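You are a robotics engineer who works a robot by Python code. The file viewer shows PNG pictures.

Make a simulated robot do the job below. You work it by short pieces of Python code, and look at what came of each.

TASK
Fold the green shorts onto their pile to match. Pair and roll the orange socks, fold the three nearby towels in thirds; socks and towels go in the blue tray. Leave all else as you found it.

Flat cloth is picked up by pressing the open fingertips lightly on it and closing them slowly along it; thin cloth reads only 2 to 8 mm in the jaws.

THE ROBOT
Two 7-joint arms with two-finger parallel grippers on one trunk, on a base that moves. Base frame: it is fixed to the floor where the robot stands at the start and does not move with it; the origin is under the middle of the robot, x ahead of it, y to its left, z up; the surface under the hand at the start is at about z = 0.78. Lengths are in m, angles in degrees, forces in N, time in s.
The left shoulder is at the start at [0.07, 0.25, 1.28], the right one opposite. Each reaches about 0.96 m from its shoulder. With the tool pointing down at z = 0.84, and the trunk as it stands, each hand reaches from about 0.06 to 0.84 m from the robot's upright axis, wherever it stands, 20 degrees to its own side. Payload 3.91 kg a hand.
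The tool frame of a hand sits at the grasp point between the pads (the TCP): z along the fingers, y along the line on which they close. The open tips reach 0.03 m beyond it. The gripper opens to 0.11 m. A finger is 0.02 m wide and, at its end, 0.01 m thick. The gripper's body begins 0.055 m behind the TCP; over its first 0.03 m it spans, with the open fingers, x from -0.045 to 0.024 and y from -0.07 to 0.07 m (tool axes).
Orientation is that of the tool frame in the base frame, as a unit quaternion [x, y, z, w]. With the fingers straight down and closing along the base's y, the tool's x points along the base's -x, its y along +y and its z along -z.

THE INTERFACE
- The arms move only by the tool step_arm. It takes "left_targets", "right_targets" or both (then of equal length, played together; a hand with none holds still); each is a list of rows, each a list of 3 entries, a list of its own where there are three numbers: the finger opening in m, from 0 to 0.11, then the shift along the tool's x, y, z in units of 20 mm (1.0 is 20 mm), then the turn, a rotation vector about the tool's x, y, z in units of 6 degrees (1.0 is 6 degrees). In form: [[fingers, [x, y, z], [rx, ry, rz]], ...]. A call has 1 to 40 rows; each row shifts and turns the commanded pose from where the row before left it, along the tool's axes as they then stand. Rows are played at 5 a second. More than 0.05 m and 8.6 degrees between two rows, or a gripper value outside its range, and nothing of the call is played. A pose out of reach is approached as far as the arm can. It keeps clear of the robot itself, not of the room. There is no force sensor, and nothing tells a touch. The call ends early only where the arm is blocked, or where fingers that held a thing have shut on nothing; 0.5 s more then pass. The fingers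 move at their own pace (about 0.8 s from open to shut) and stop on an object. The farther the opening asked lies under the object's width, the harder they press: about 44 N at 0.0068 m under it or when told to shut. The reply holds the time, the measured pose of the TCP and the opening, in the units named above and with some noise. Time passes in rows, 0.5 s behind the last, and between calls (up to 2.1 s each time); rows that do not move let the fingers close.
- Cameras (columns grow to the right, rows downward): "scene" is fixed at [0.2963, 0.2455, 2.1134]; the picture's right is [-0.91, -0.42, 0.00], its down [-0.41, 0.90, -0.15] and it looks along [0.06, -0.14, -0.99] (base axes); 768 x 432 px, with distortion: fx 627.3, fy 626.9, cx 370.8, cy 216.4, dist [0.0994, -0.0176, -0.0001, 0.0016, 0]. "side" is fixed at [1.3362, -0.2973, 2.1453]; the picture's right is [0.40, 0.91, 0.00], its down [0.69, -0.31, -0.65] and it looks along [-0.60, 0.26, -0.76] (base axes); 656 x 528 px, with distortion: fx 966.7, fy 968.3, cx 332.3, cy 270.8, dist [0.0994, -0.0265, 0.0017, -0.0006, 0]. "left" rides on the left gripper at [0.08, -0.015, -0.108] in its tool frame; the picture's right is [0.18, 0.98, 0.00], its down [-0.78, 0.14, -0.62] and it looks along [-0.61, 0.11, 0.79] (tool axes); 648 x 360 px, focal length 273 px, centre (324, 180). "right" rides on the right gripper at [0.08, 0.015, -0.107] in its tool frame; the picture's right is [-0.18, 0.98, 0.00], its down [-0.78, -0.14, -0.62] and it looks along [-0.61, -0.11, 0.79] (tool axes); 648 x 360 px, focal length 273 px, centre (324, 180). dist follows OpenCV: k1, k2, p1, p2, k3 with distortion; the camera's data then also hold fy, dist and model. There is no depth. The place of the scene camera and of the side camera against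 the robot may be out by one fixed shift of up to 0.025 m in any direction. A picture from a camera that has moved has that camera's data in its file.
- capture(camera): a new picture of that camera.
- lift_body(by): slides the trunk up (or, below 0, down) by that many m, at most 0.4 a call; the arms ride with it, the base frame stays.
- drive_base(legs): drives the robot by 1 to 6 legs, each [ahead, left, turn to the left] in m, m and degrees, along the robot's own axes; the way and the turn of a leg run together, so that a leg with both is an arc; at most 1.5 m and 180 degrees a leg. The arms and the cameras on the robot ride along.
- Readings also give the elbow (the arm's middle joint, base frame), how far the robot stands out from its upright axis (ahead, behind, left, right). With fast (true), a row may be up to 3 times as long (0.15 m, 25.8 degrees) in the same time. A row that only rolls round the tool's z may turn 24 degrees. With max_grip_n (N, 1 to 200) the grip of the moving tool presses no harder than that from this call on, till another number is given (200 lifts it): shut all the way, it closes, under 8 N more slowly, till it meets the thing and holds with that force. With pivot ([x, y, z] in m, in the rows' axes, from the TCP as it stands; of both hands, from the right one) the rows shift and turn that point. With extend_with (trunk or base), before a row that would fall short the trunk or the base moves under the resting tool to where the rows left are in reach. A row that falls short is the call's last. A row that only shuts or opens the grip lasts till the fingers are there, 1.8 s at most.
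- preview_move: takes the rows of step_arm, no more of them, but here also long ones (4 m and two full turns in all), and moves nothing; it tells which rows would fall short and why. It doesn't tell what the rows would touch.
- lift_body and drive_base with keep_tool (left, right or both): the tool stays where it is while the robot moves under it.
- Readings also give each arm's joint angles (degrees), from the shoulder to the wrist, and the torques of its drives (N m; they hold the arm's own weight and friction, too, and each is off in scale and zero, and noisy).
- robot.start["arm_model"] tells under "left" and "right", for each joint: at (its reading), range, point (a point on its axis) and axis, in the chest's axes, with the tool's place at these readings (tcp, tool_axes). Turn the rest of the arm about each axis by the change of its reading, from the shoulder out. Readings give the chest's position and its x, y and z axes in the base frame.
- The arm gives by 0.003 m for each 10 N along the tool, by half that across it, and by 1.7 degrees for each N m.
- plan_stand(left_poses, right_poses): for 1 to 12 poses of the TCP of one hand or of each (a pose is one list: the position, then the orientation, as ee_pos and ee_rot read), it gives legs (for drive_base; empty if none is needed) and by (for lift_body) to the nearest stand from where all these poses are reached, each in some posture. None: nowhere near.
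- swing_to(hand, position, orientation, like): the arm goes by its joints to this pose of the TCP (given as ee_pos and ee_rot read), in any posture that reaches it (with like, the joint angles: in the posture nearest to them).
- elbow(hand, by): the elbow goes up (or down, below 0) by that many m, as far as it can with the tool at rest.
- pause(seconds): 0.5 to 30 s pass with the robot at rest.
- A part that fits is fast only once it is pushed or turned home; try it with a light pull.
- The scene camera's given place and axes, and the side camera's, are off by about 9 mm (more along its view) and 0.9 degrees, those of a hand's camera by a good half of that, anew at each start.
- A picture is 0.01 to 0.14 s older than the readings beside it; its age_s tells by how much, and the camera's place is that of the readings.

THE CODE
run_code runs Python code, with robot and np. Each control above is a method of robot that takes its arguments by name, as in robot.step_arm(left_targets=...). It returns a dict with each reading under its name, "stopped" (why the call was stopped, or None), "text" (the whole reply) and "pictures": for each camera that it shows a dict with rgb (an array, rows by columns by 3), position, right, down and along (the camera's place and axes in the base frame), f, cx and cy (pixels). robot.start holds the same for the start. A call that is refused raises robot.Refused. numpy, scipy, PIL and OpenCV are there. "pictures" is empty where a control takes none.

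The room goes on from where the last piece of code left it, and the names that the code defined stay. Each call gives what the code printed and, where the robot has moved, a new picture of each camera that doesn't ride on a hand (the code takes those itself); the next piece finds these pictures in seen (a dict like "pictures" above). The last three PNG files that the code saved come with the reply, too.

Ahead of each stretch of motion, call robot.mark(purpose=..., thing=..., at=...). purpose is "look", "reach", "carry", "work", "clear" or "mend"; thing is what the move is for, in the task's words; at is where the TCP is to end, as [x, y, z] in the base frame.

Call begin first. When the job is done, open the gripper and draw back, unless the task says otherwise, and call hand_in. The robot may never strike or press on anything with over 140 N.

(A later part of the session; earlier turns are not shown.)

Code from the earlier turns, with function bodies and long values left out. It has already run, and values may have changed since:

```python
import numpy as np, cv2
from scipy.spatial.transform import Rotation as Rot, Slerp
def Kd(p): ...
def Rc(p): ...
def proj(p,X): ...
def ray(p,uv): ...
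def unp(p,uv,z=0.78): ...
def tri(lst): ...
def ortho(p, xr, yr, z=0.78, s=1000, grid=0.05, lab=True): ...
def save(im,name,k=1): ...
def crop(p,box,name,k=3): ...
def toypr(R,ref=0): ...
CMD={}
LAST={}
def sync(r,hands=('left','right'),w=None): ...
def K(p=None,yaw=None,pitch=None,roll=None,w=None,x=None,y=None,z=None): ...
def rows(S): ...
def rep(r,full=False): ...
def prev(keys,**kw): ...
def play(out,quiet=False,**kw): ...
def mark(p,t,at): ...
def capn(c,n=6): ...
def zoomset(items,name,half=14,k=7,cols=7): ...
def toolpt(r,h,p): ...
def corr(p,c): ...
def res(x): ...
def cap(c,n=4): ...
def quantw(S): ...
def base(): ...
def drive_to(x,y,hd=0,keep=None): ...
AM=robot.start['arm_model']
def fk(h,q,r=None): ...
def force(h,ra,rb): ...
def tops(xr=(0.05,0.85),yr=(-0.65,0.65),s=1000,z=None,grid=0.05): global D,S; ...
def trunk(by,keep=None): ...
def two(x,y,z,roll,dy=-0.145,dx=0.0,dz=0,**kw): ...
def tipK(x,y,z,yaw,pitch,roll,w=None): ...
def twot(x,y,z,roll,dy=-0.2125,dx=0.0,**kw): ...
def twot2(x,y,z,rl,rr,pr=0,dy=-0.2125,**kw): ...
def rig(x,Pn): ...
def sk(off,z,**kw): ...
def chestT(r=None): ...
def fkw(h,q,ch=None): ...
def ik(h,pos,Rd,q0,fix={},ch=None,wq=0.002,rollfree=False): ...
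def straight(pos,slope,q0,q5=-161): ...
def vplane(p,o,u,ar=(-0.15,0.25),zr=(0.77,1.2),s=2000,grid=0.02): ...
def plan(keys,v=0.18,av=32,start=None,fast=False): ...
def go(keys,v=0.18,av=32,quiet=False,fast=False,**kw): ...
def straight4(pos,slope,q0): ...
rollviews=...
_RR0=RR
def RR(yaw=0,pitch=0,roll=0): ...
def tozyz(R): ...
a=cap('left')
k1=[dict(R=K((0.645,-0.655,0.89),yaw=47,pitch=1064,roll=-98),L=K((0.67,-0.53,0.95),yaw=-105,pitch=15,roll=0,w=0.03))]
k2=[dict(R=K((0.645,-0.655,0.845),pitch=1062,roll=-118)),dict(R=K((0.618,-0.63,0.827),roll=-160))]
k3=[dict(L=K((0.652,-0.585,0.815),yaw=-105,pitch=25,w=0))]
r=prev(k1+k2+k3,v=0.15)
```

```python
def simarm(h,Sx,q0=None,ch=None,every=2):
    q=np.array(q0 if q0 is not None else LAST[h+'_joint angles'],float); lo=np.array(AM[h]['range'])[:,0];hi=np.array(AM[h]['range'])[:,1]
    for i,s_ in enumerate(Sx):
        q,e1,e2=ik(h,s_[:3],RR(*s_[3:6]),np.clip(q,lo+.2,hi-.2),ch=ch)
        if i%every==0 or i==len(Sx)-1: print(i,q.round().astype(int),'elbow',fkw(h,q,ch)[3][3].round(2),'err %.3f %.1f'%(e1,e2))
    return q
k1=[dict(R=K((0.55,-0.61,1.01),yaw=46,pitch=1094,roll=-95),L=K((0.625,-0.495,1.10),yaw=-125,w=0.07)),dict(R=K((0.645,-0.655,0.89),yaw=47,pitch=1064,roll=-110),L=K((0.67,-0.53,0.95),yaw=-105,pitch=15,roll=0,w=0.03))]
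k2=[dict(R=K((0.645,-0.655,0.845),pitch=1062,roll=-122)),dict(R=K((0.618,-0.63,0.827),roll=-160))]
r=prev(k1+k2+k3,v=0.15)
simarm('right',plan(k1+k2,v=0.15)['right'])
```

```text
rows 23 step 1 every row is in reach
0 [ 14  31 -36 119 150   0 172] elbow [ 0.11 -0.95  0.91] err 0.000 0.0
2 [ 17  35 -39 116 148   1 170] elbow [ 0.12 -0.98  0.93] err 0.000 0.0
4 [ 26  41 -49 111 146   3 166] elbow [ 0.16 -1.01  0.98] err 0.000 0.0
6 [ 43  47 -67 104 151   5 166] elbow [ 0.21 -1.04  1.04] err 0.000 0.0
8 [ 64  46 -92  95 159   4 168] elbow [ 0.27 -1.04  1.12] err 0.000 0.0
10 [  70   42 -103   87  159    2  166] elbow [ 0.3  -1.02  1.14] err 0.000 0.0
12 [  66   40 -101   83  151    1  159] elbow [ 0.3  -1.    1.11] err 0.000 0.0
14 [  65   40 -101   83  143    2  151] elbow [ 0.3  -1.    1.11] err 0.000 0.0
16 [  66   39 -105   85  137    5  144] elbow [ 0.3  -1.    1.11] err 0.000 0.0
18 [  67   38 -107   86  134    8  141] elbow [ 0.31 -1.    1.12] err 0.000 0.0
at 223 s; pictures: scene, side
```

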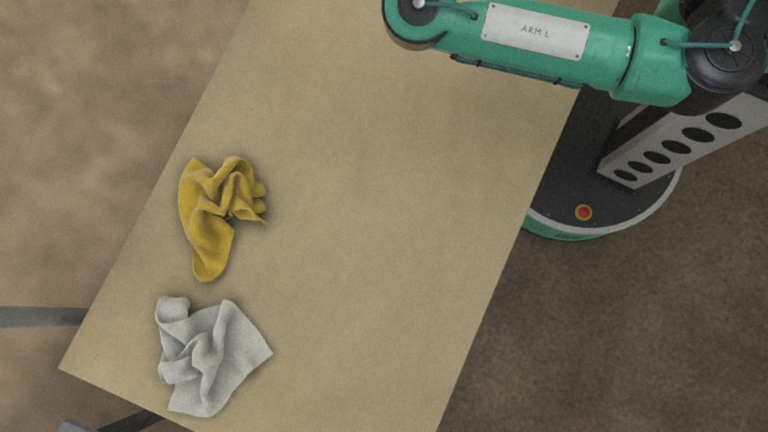

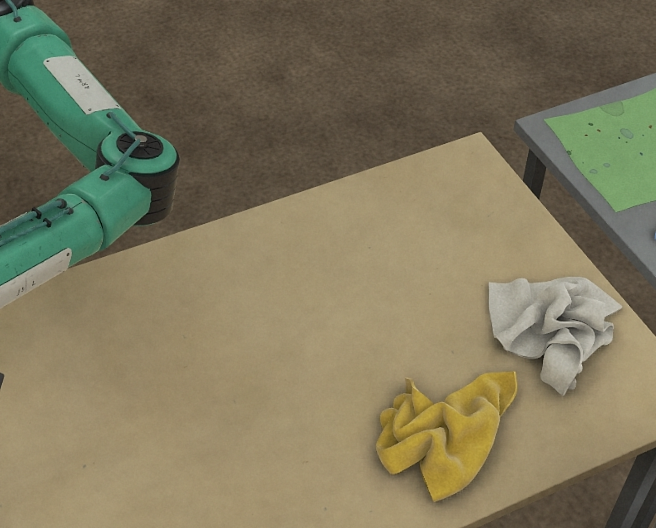

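```python
mark('carry','orange socks',(0.645,-0.655,0.89))
r=go(k1,v=0.13); print(r['right_elbow'])
a=cap('left');b=cap('right'); save(np.vstack([a['rgb'],b['rgb']]),'a.png',1.8)
```

```text
t=225.8 stopped=None
 left pos [ 0.6708 -0.5297  0.9481] ypr [-1.05e+02  1.47e+01 -1.00e-01] w 0.0301 | err [ 0.8  0.3 -1.9] | q [ 75   8 -79  56  85 -81 -59]
 right pos [ 0.6458 -0.6548  0.8893] ypr [146.1 -17.8 -62.6] w 0.0043 | err [ 0.8  0.2 -0.7] | q [  71   43 -103   89  159    2  167]
[0.2971, -1.0181, 1.1439]
at 226 s; pictures: scene, side, a.png
```

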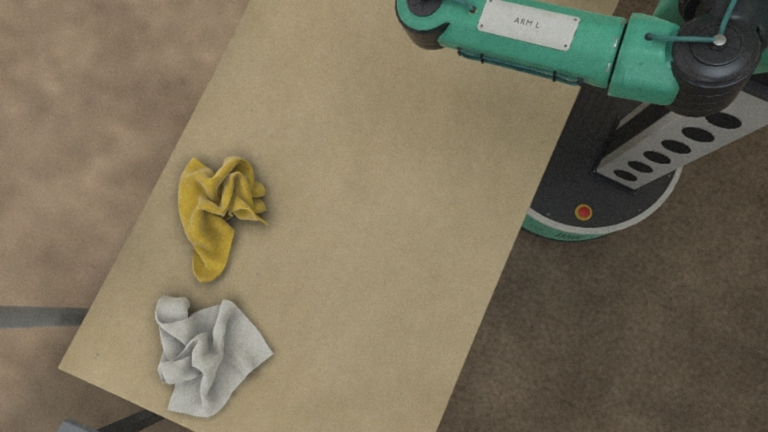

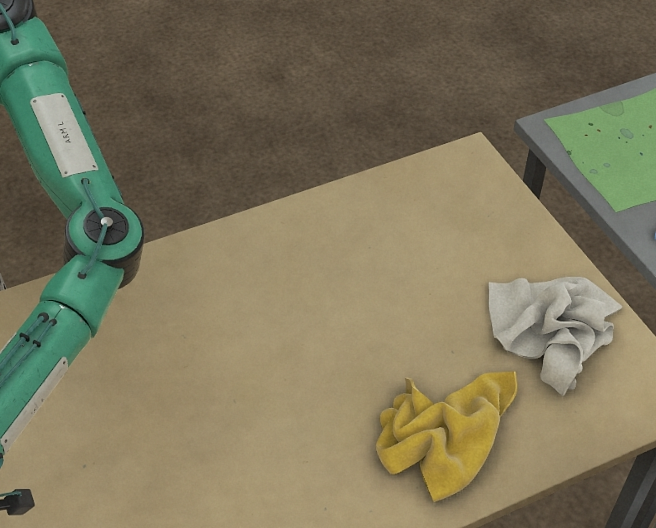

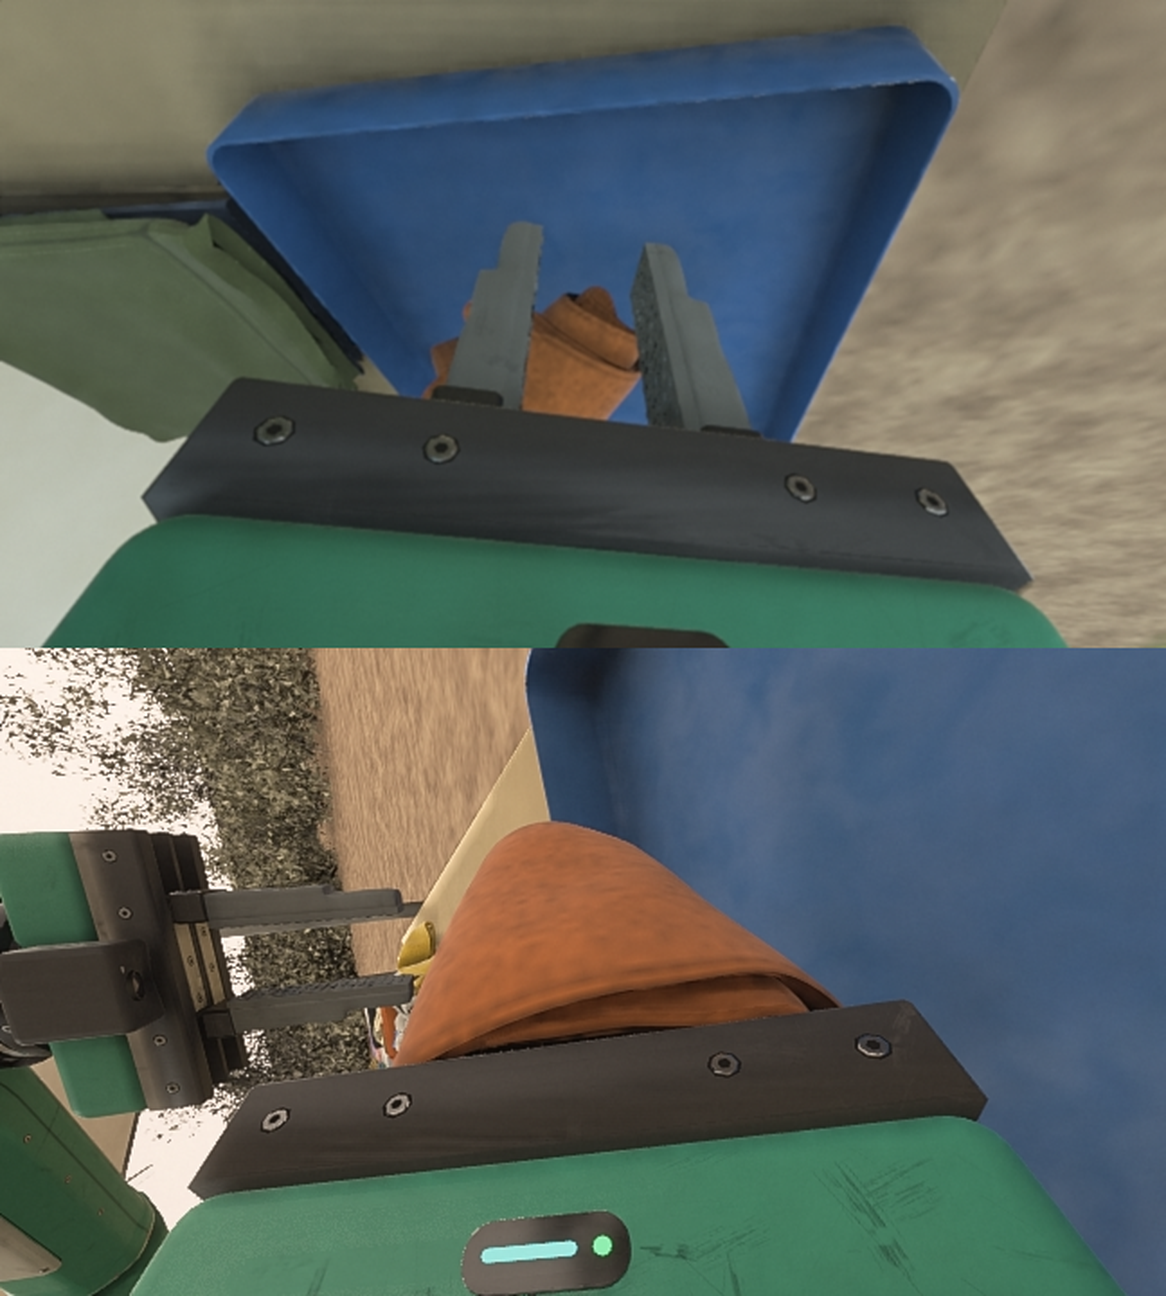

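```python
k2=[dict(R=K((0.645,-0.655,0.85),pitch=1062,roll=-135)),dict(R=K((0.618,-0.63,0.828),roll=-175),L=K((0.675,-0.57,0.89),yaw=-115,pitch=18,w=0.0))]
r=prev(k2,v=0.08)
if 'every row' in r['text']:
    mark('carry','orange socks',(0.618,-0.63,0.828))
    r=go(k2,v=0.08); print(r['right_elbow'])
    a=cap('left');b=cap('right'); save(np.vstack([a['rgb'],b['rgb']]),'a.png',1.8)
```

```text
rows 11 step 1 every row is in reach
t=228.6 stopped=None
 left pos [ 0.6755 -0.5694  0.8885] ypr [-114.7   18.    -0.3] w 0.0000 | err [ 0.5  0.6 -1.5] | q [ 72  -1 -79  39  87 -78 -77]
 right pos [ 0.6183 -0.6299  0.8271] ypr [215.8 -61.7 -10.1] w 0.0043 | err [ 0.3  0.1 -0.9] | q [  69   38 -111   87  128    9  134]
[0.312, -0.9951, 1.1269]
at 229 s; pictures: scene, side, a.png
```

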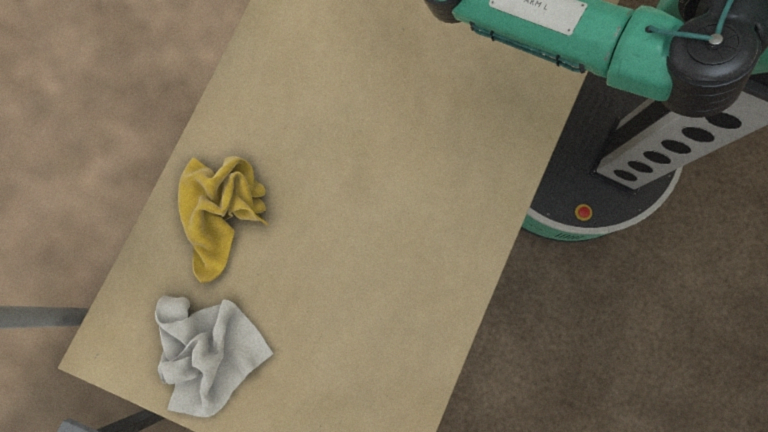

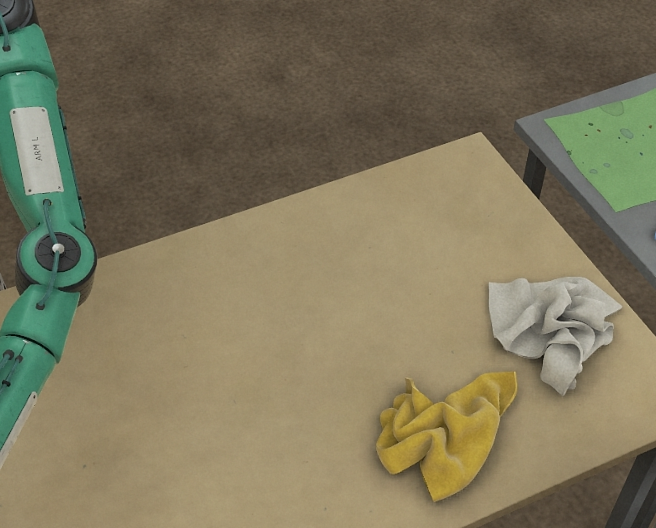

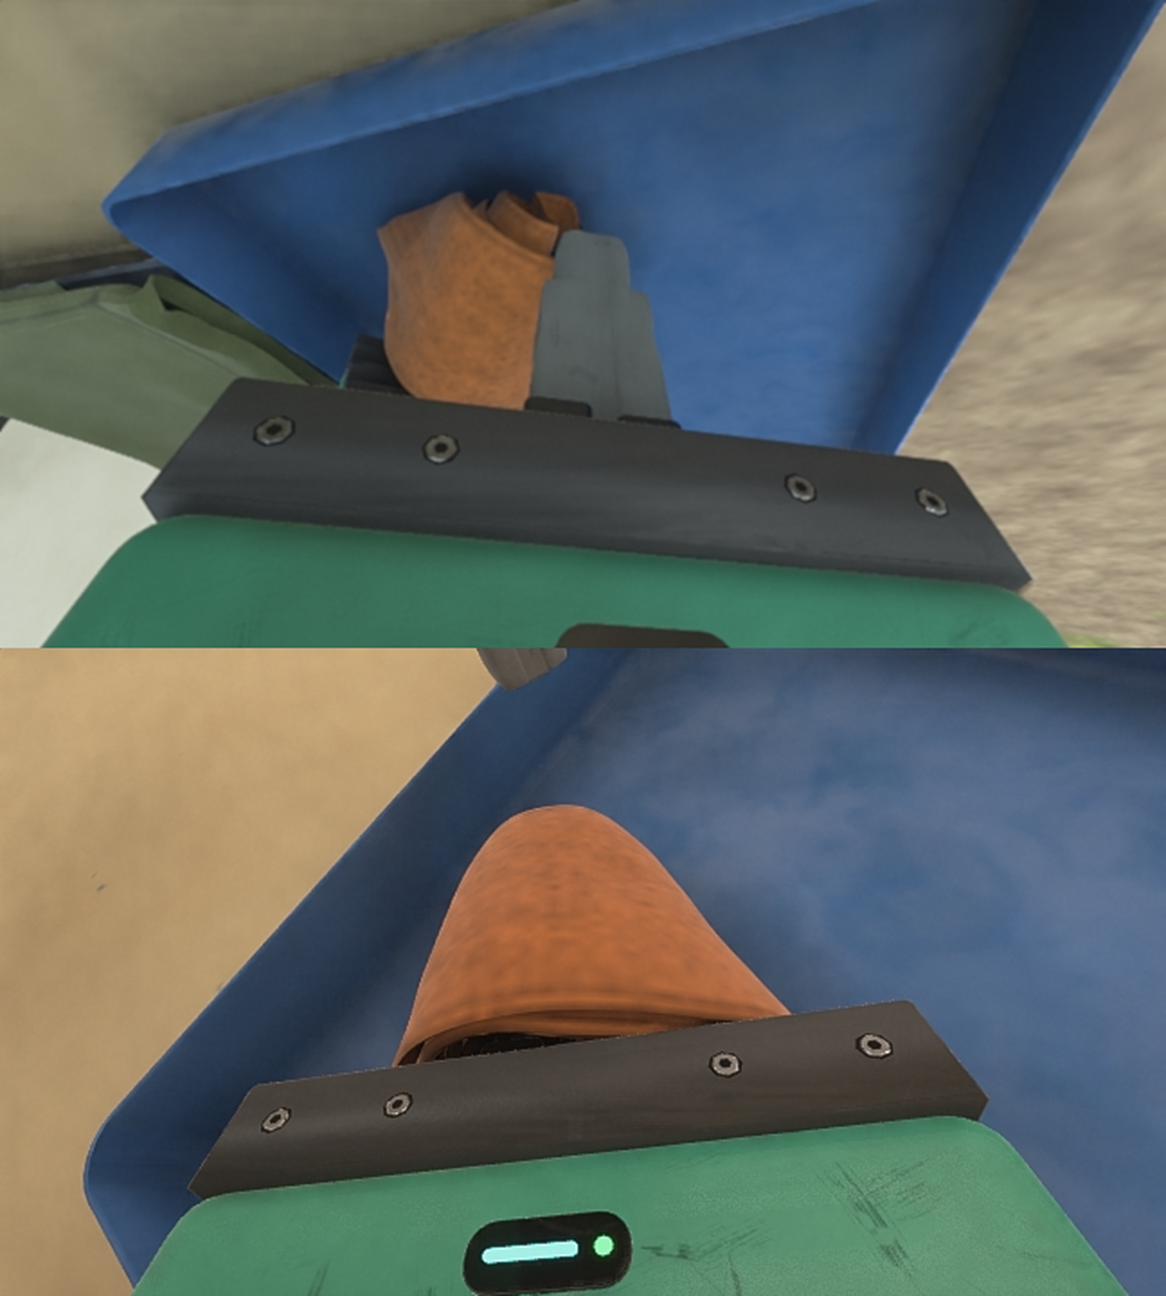

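```python
print(unp(a,[(577/1.8,203/1.8),(540/1.8,195/1.8)],0.795).round(3), unp(a,[(557/1.8,228/1.8),(500/1.8,195/1.8)],0.82).round(3))
Rr=RR(*CMD['right'][3:6]); Pr=CMD['right'][:3]
im=cv2.resize(a['rgb'][60:240,190:380],None,fx=6,fy=6,interpolation=cv2.INTER_CUBIC)
for pt_,col in (((0,0,0.03),(255,0,0)),((0.01,0.012,0.03),(0,255,0)),((0.01,-0.012,0.03),(0,255,0)),((-0.01,0.012,0.03),(0,255,0)),((-0.01,-0.012,0.03),(0,255,0))):
    uv=(proj(a,Pr+Rr.apply(pt_))[0]-[190,60]+0.5)*6; cv2.circle(im,(int(uv[0]),int(uv[1])),5,col,-1)
for z in (0.79,0.81,0.83):
    uv=(proj(a,[0.649,-0.597,z])[0]-[190,60]+0.5)*6; cv2.circle(im,(int(uv[0]),int(uv[1])),5,(255,255,0),-1)
save(im,'a.png')
```

```text
[[ 0.654 -0.611  0.795]
 [ 0.639 -0.603  0.795]] [[ 0.65  -0.601  0.82 ]
 [ 0.633 -0.58   0.82 ]]
at 229 s; pictures: a.png
```

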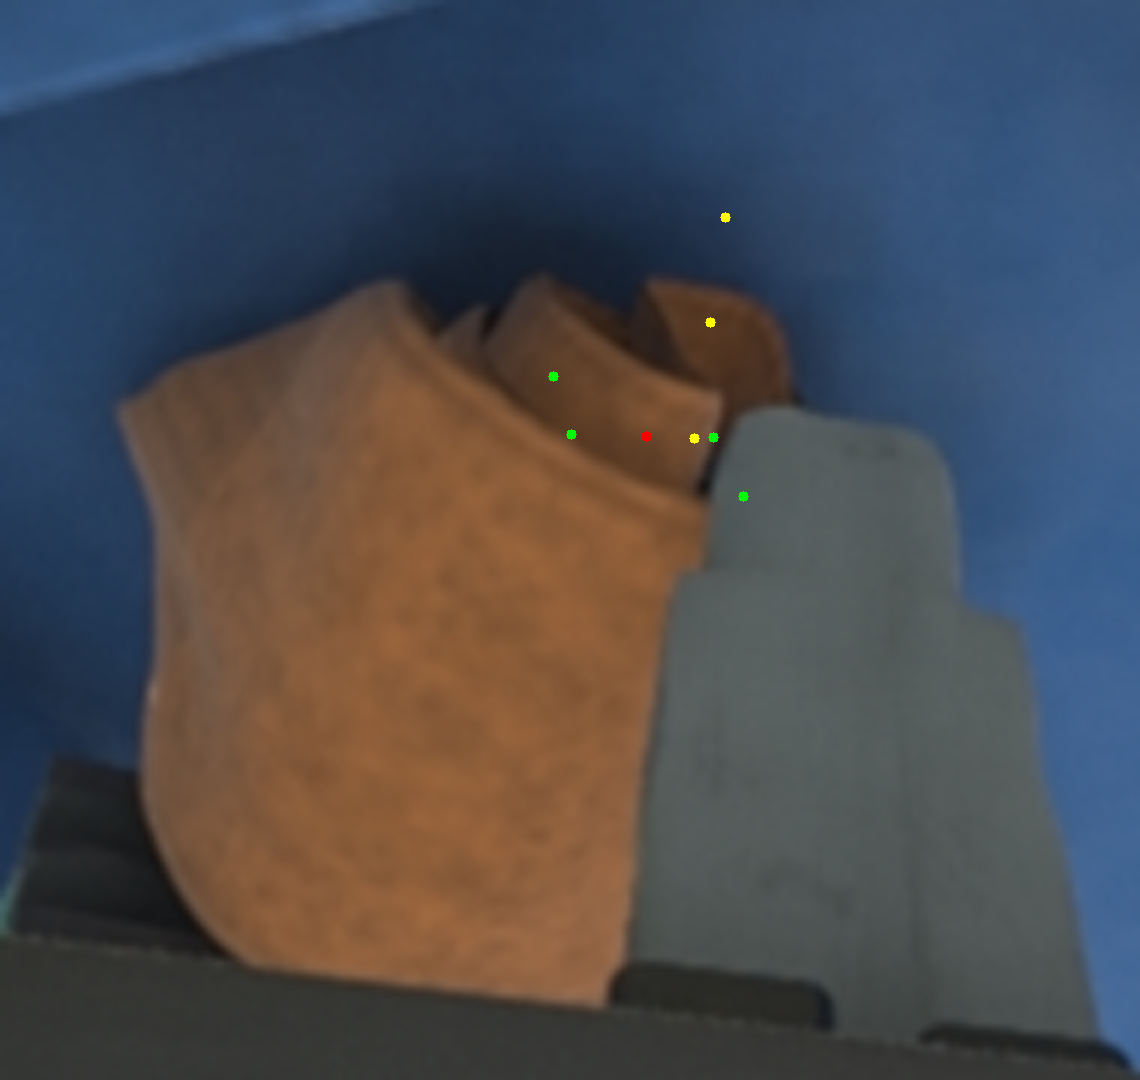

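```python
Z=[0,0,0]
mark('clear','orange socks',Pr-0.02*Rr.apply([0,0,1]))
rws=[[0.012,Z,Z],[0.018,Z,Z],[0.022,Z,Z],[0.022,Z,Z],[0.016,Z,Z],[0.012,Z,Z],[0.012,Z,Z]]+[[0.012,[0,0,-0.25],Z]]*4
r=robot.step_arm(right_targets=rws); CMD['right'][:3]=Pr-0.02*Rr.apply([0,0,1]); CMD['right'][6]=0.012; rep(r)
a0,b0=a,b
a=cap('left');b=cap('right'); save(np.vstack([np.hstack([a0['rgb'][40:260,150:450],a['rgb'][40:260,150:450]]),np.hstack([b0['rgb'][40:260,170:470],b['rgb'][40:260,170:470]])]),'a.png',2.4)
```

```text
t=238.2 stopped=None
 left pos [ 0.6757 -0.5694  0.8886] ypr [-114.7   17.9   -0.3] w 0.0000 | err [ 0.7  0.6 -1.4] | q [ 72  -1 -79  39  87 -78 -77]
 right pos [ 0.6062 -0.6425  0.8369] ypr [215.9 -61.4 -10. ] w 0.0101 | err [ 0.2  0.4 -0.5] | q [  71   41 -113   91  130   10  133]
at 238 s; pictures: scene, side, a.png
```

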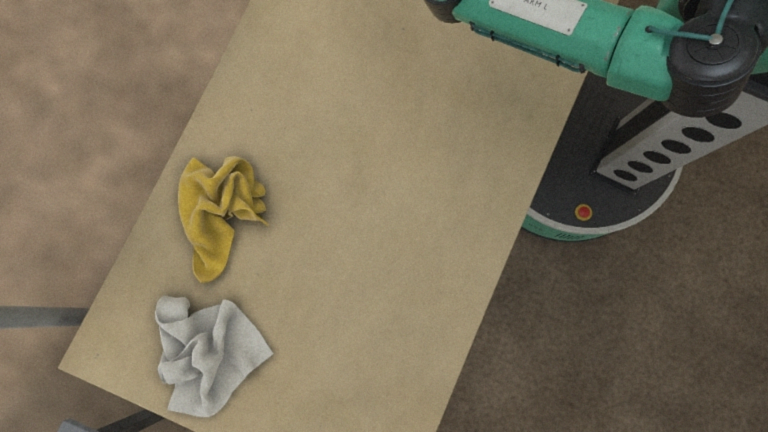

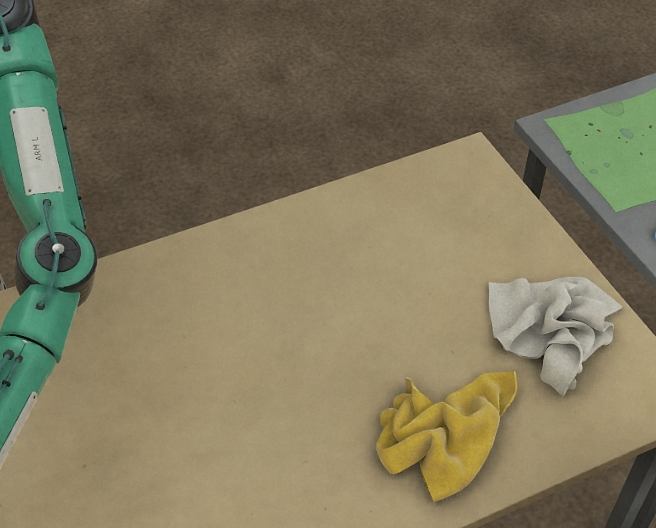

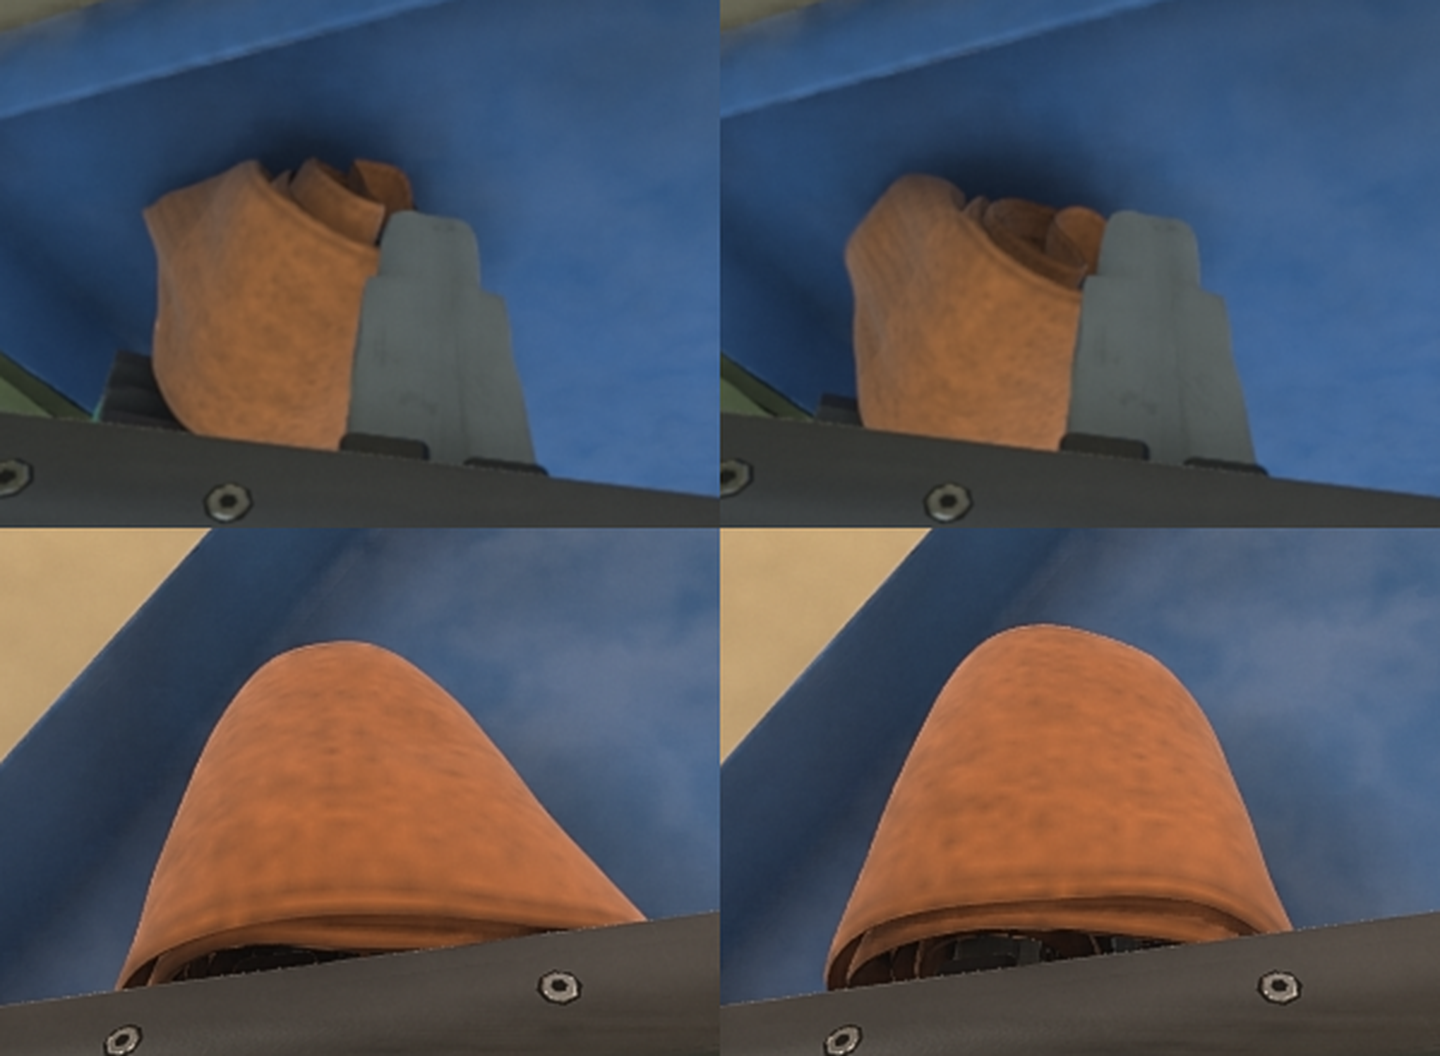

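```python
Pr=CMD['right'][:3].copy(); zR=Rr.apply([0,0,1])
core=Pr+0.0435*zR
yL,pL,rL=-133,23,10; zL=RR(yL,pL,rL).apply([0,0,1])
tc=core-0.009*zL; print(core,tc,core+0.021*zL)
k=[dict(L=K(tc-0.05*zL+0.006*zR,yaw=yL,pitch=pL,roll=rL,w=0.07),t=0.8),dict(L=K(tc-0.004*zL),v=0.06)]
r=prev(k,v=0.1)
if 'every row' in r['text']:
    mark('reach','orange socks',tc)
    r=go(k,v=0.1)
    a=cap('left');b=cap('right'); save(np.vstack([a['rgb'],b['rgb']]),'a.png',1.8)
```

```text
[ 0.63215097 -0.61482495  0.81696742] [ 0.63336985 -0.6112263   0.8251261 ] [ 0.62930691 -0.62322178  0.79793049]
rows 8 step 1 every row is in reach
t=243.3 stopped=None
 left pos [ 0.6351 -0.6091  0.8271] ypr [-132.9   22.9   10. ] w 0.0700 | err [ 1.2  0.5 -1.7] | q [ 64  -1 -79  43  88 -69 -92]
 right pos [ 0.6059 -0.6417  0.8369] ypr [216.6 -61.5  -9.3] w 0.0102 | err [-0.1  1.2 -0.5] | q [  71   41 -113   91  130   10  133]
at 243 s; pictures: scene, side, a.png
```

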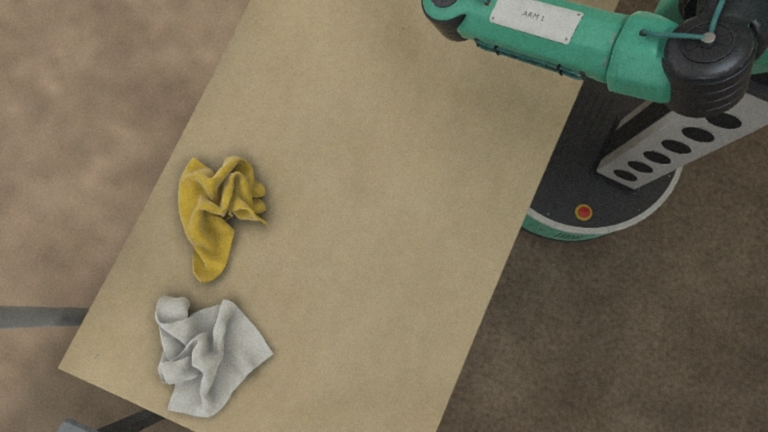

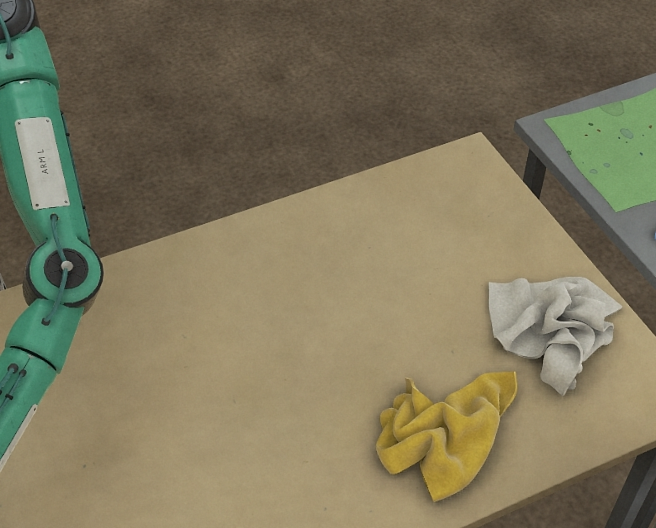

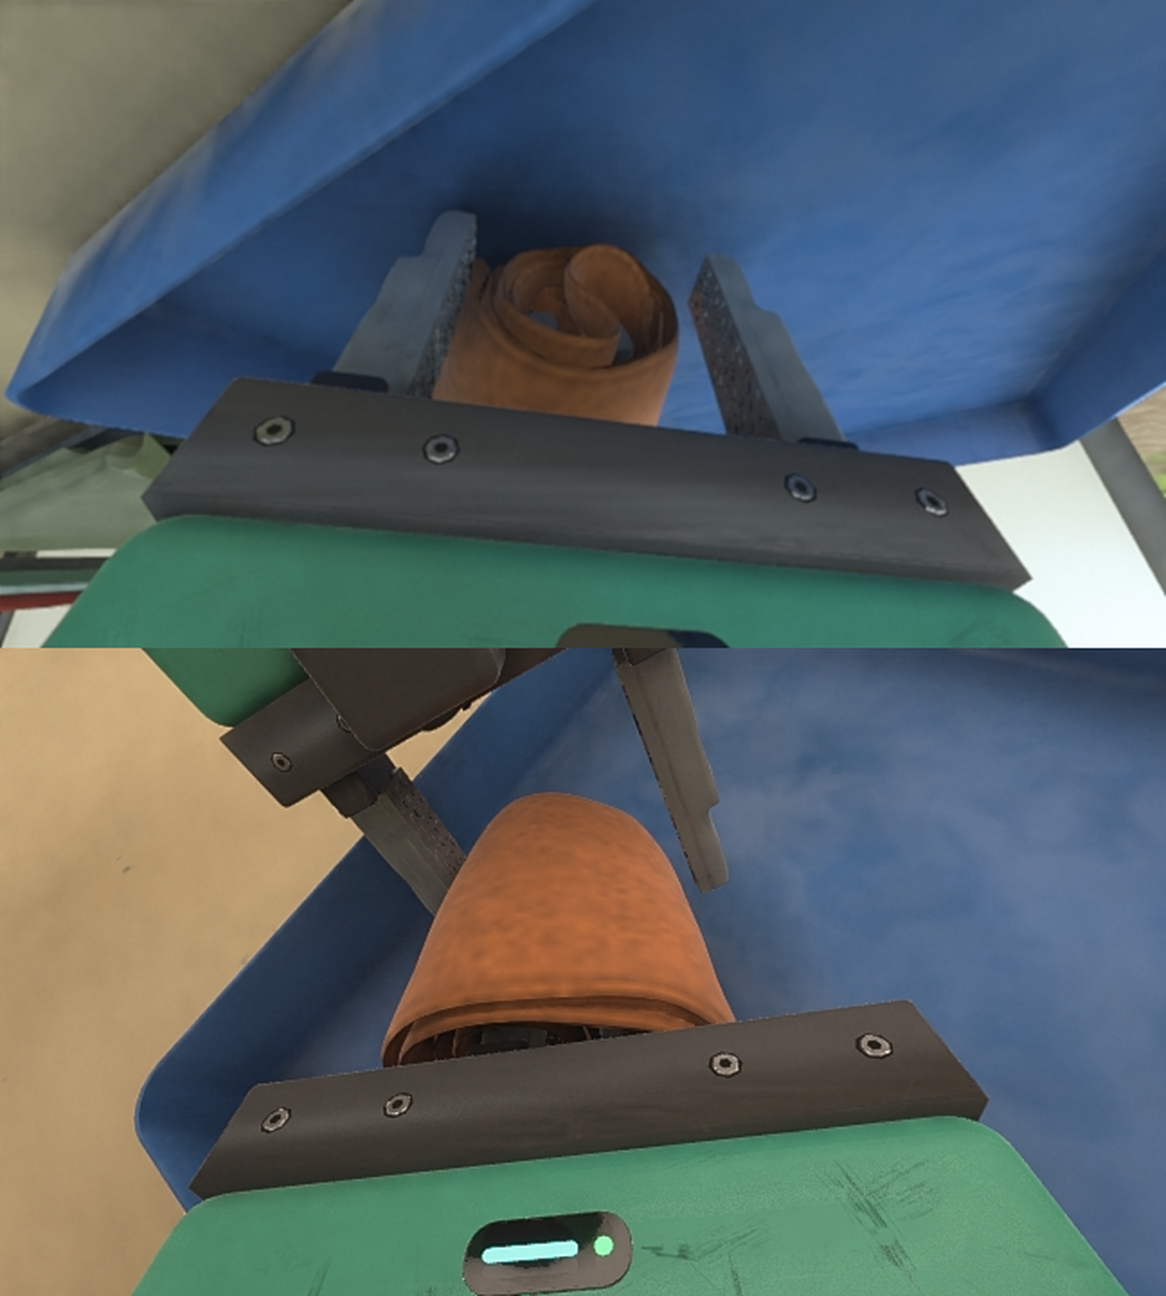

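```python
mark('reach','orange socks',tc)
r=go([dict(L=K(tc+[0,0,0.001],w=0),t=1.6),dict(L=K(),t=0.4)])
a=cap('left');b=cap('right'); save(np.vstack([a['rgb'],b['rgb']]),'a.png',1.8)
```

```text
t=252.0 stopped=None
 left pos [ 0.6355 -0.6077  0.8232] ypr [-133.2   23.    10. ] w 0.0033 | err [ 2.1  3.5 -2.9] | q [ 64  -1 -78  42  88 -69 -93]
 right pos [ 0.6048 -0.644   0.8374] ypr [216.  -61.3  -9.6] w 0.0116 | err [-1.2 -1.1  0. ] | q [  72   41 -113   91  130   11  133]
at 252 s; pictures: scene, side, a.png
```

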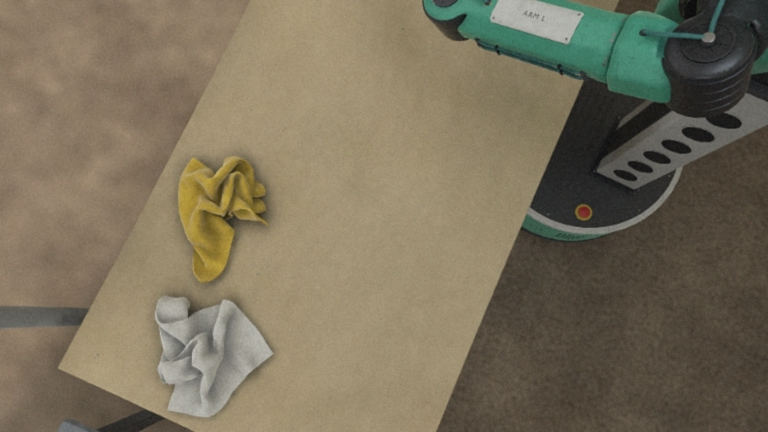

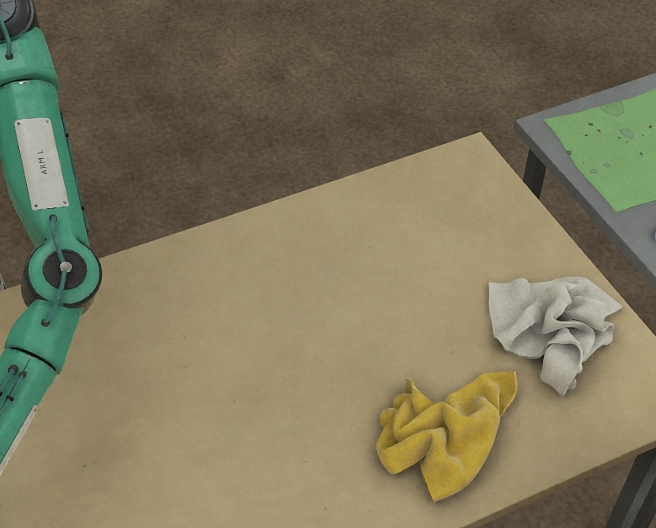

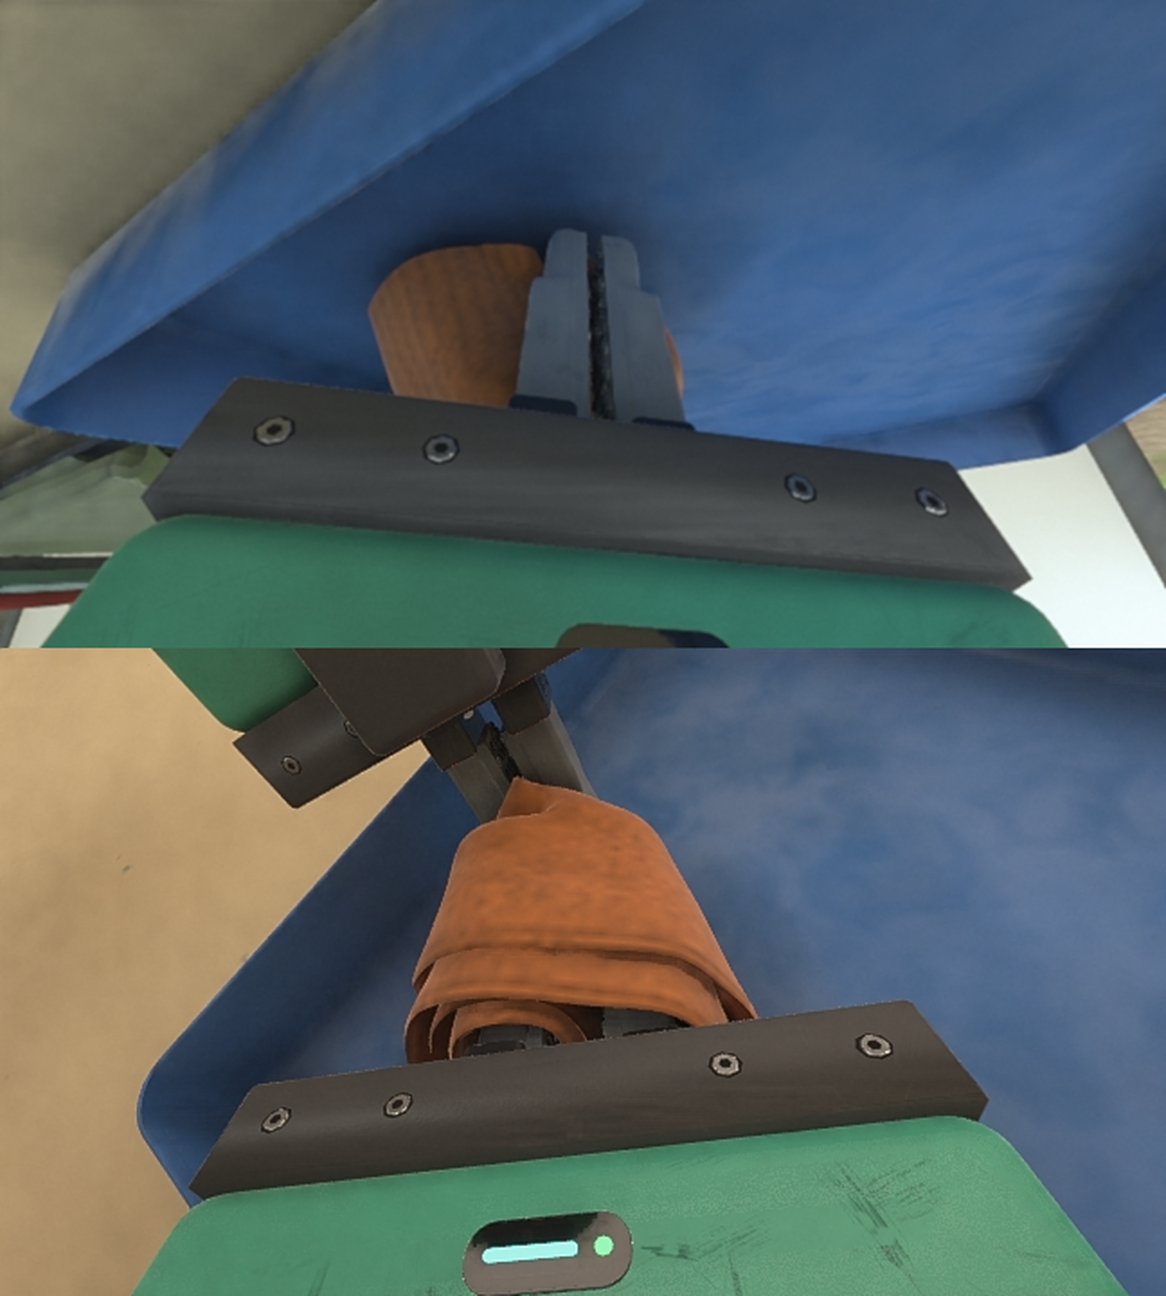

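```python
mark('clear','orange socks',Pr-0.025*zR)
r=go([dict(R=K(Pr-0.025*zR))],v=0.03)
a=cap('left');b=cap('right'); save(np.vstack([a['rgb'],b['rgb']]),'a.png',1.8)
```

```text
t=253.4 stopped=None
 left pos [ 0.6342 -0.611   0.8242] ypr [-133.2   23.2   10. ] w 0.0032 | err [ 0.8  0.2 -1.9] | q [ 64  -1 -78  42  88 -69 -93]
 right pos [ 0.5906 -0.6587  0.8485] ypr [216.3 -61.4  -9.5] w 0.0120 | err [-0.3  0.4 -0.6] | q [  73   44 -115   95  131   11  132]
at 254 s; pictures: scene, side, a.png
```

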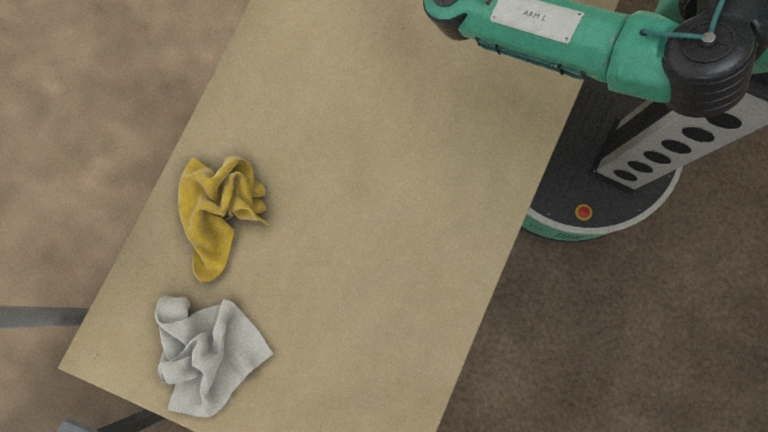

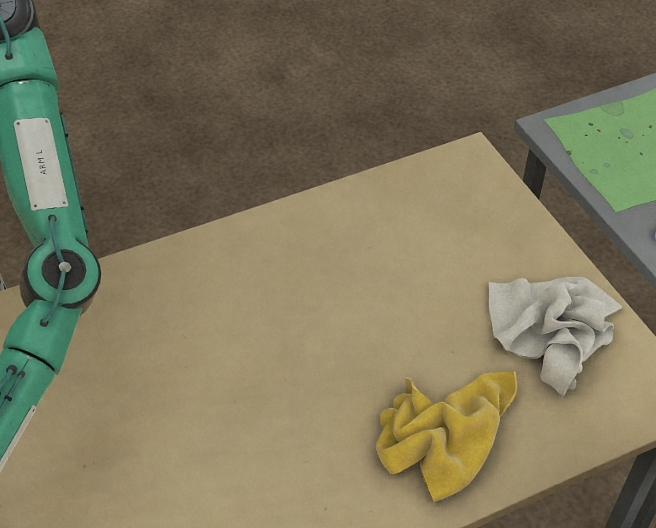

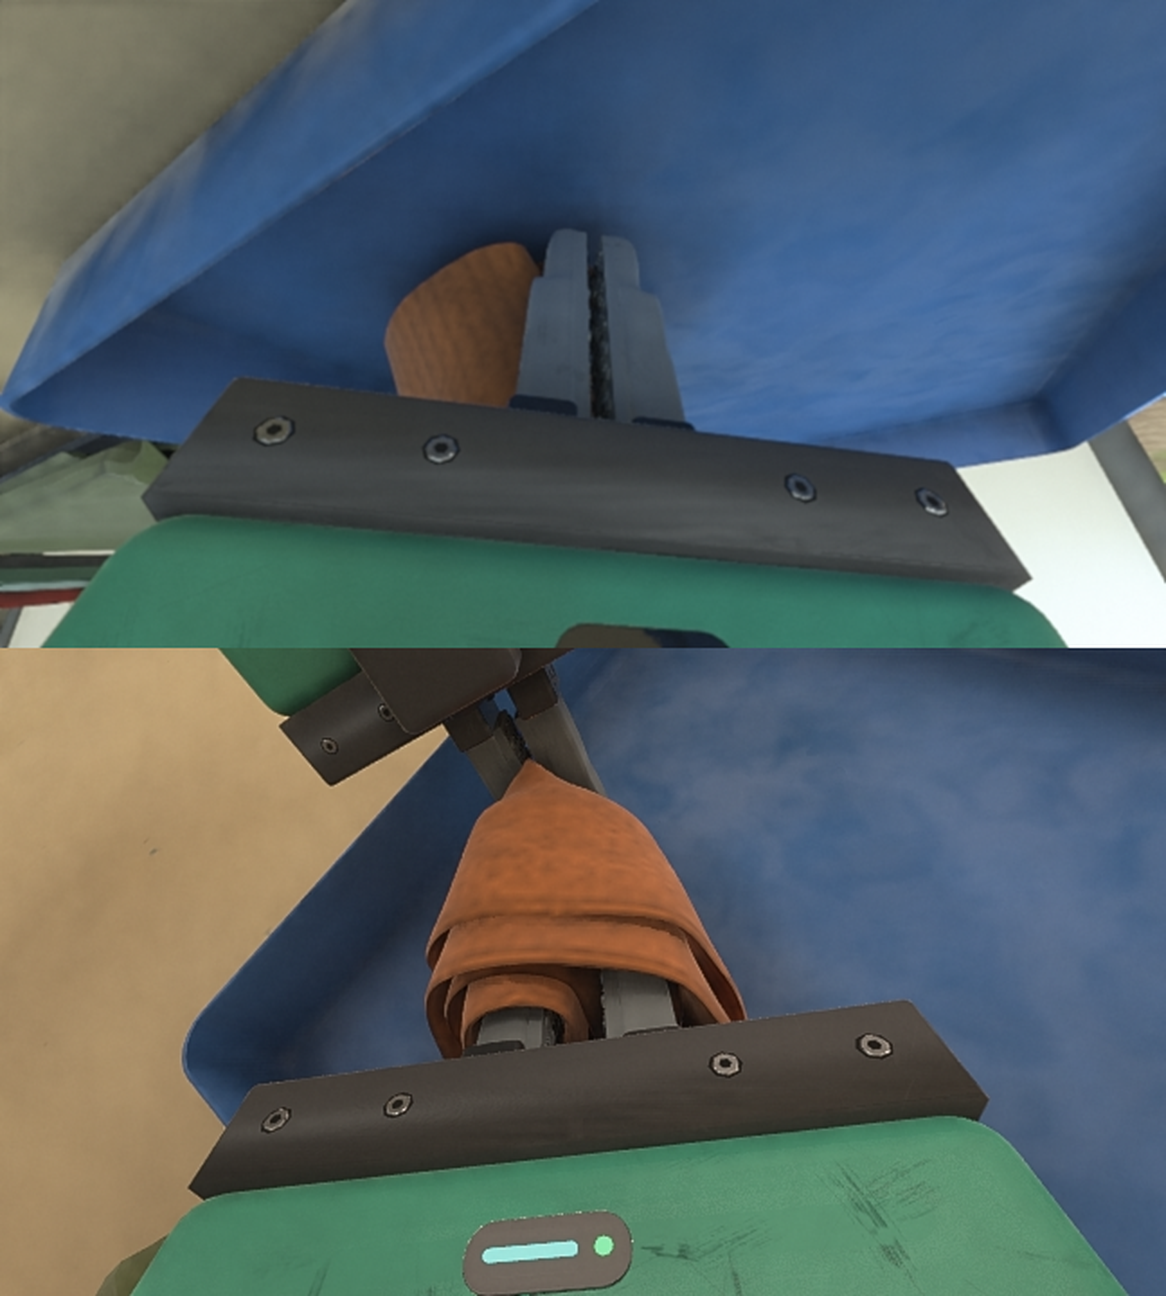

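```python
mark('clear','orange socks',Pr-0.055*zR)
r=go([dict(R=K(Pr-0.055*zR-[0,0,0.006]))],v=0.03)
a=cap('left');b=cap('right'); save(np.vstack([a['rgb'],b['rgb']]),'a.png',1.8)
```

```text
t=254.9 stopped=None
 left pos [ 0.6343 -0.6107  0.8241] ypr [-133.2   23.2   10. ] w 0.0032 | err [ 0.9  0.5 -2. ] | q [ 64  -1 -78  42  88 -69 -93]
 right pos [ 0.5729 -0.6782  0.8569] ypr [216.3 -61.4  -9.5] w 0.0120 | err [ 0.1  0.2 -0.3] | q [  74   48 -115   98  130   11  131]
at 255 s; pictures: scene, side, a.png
```

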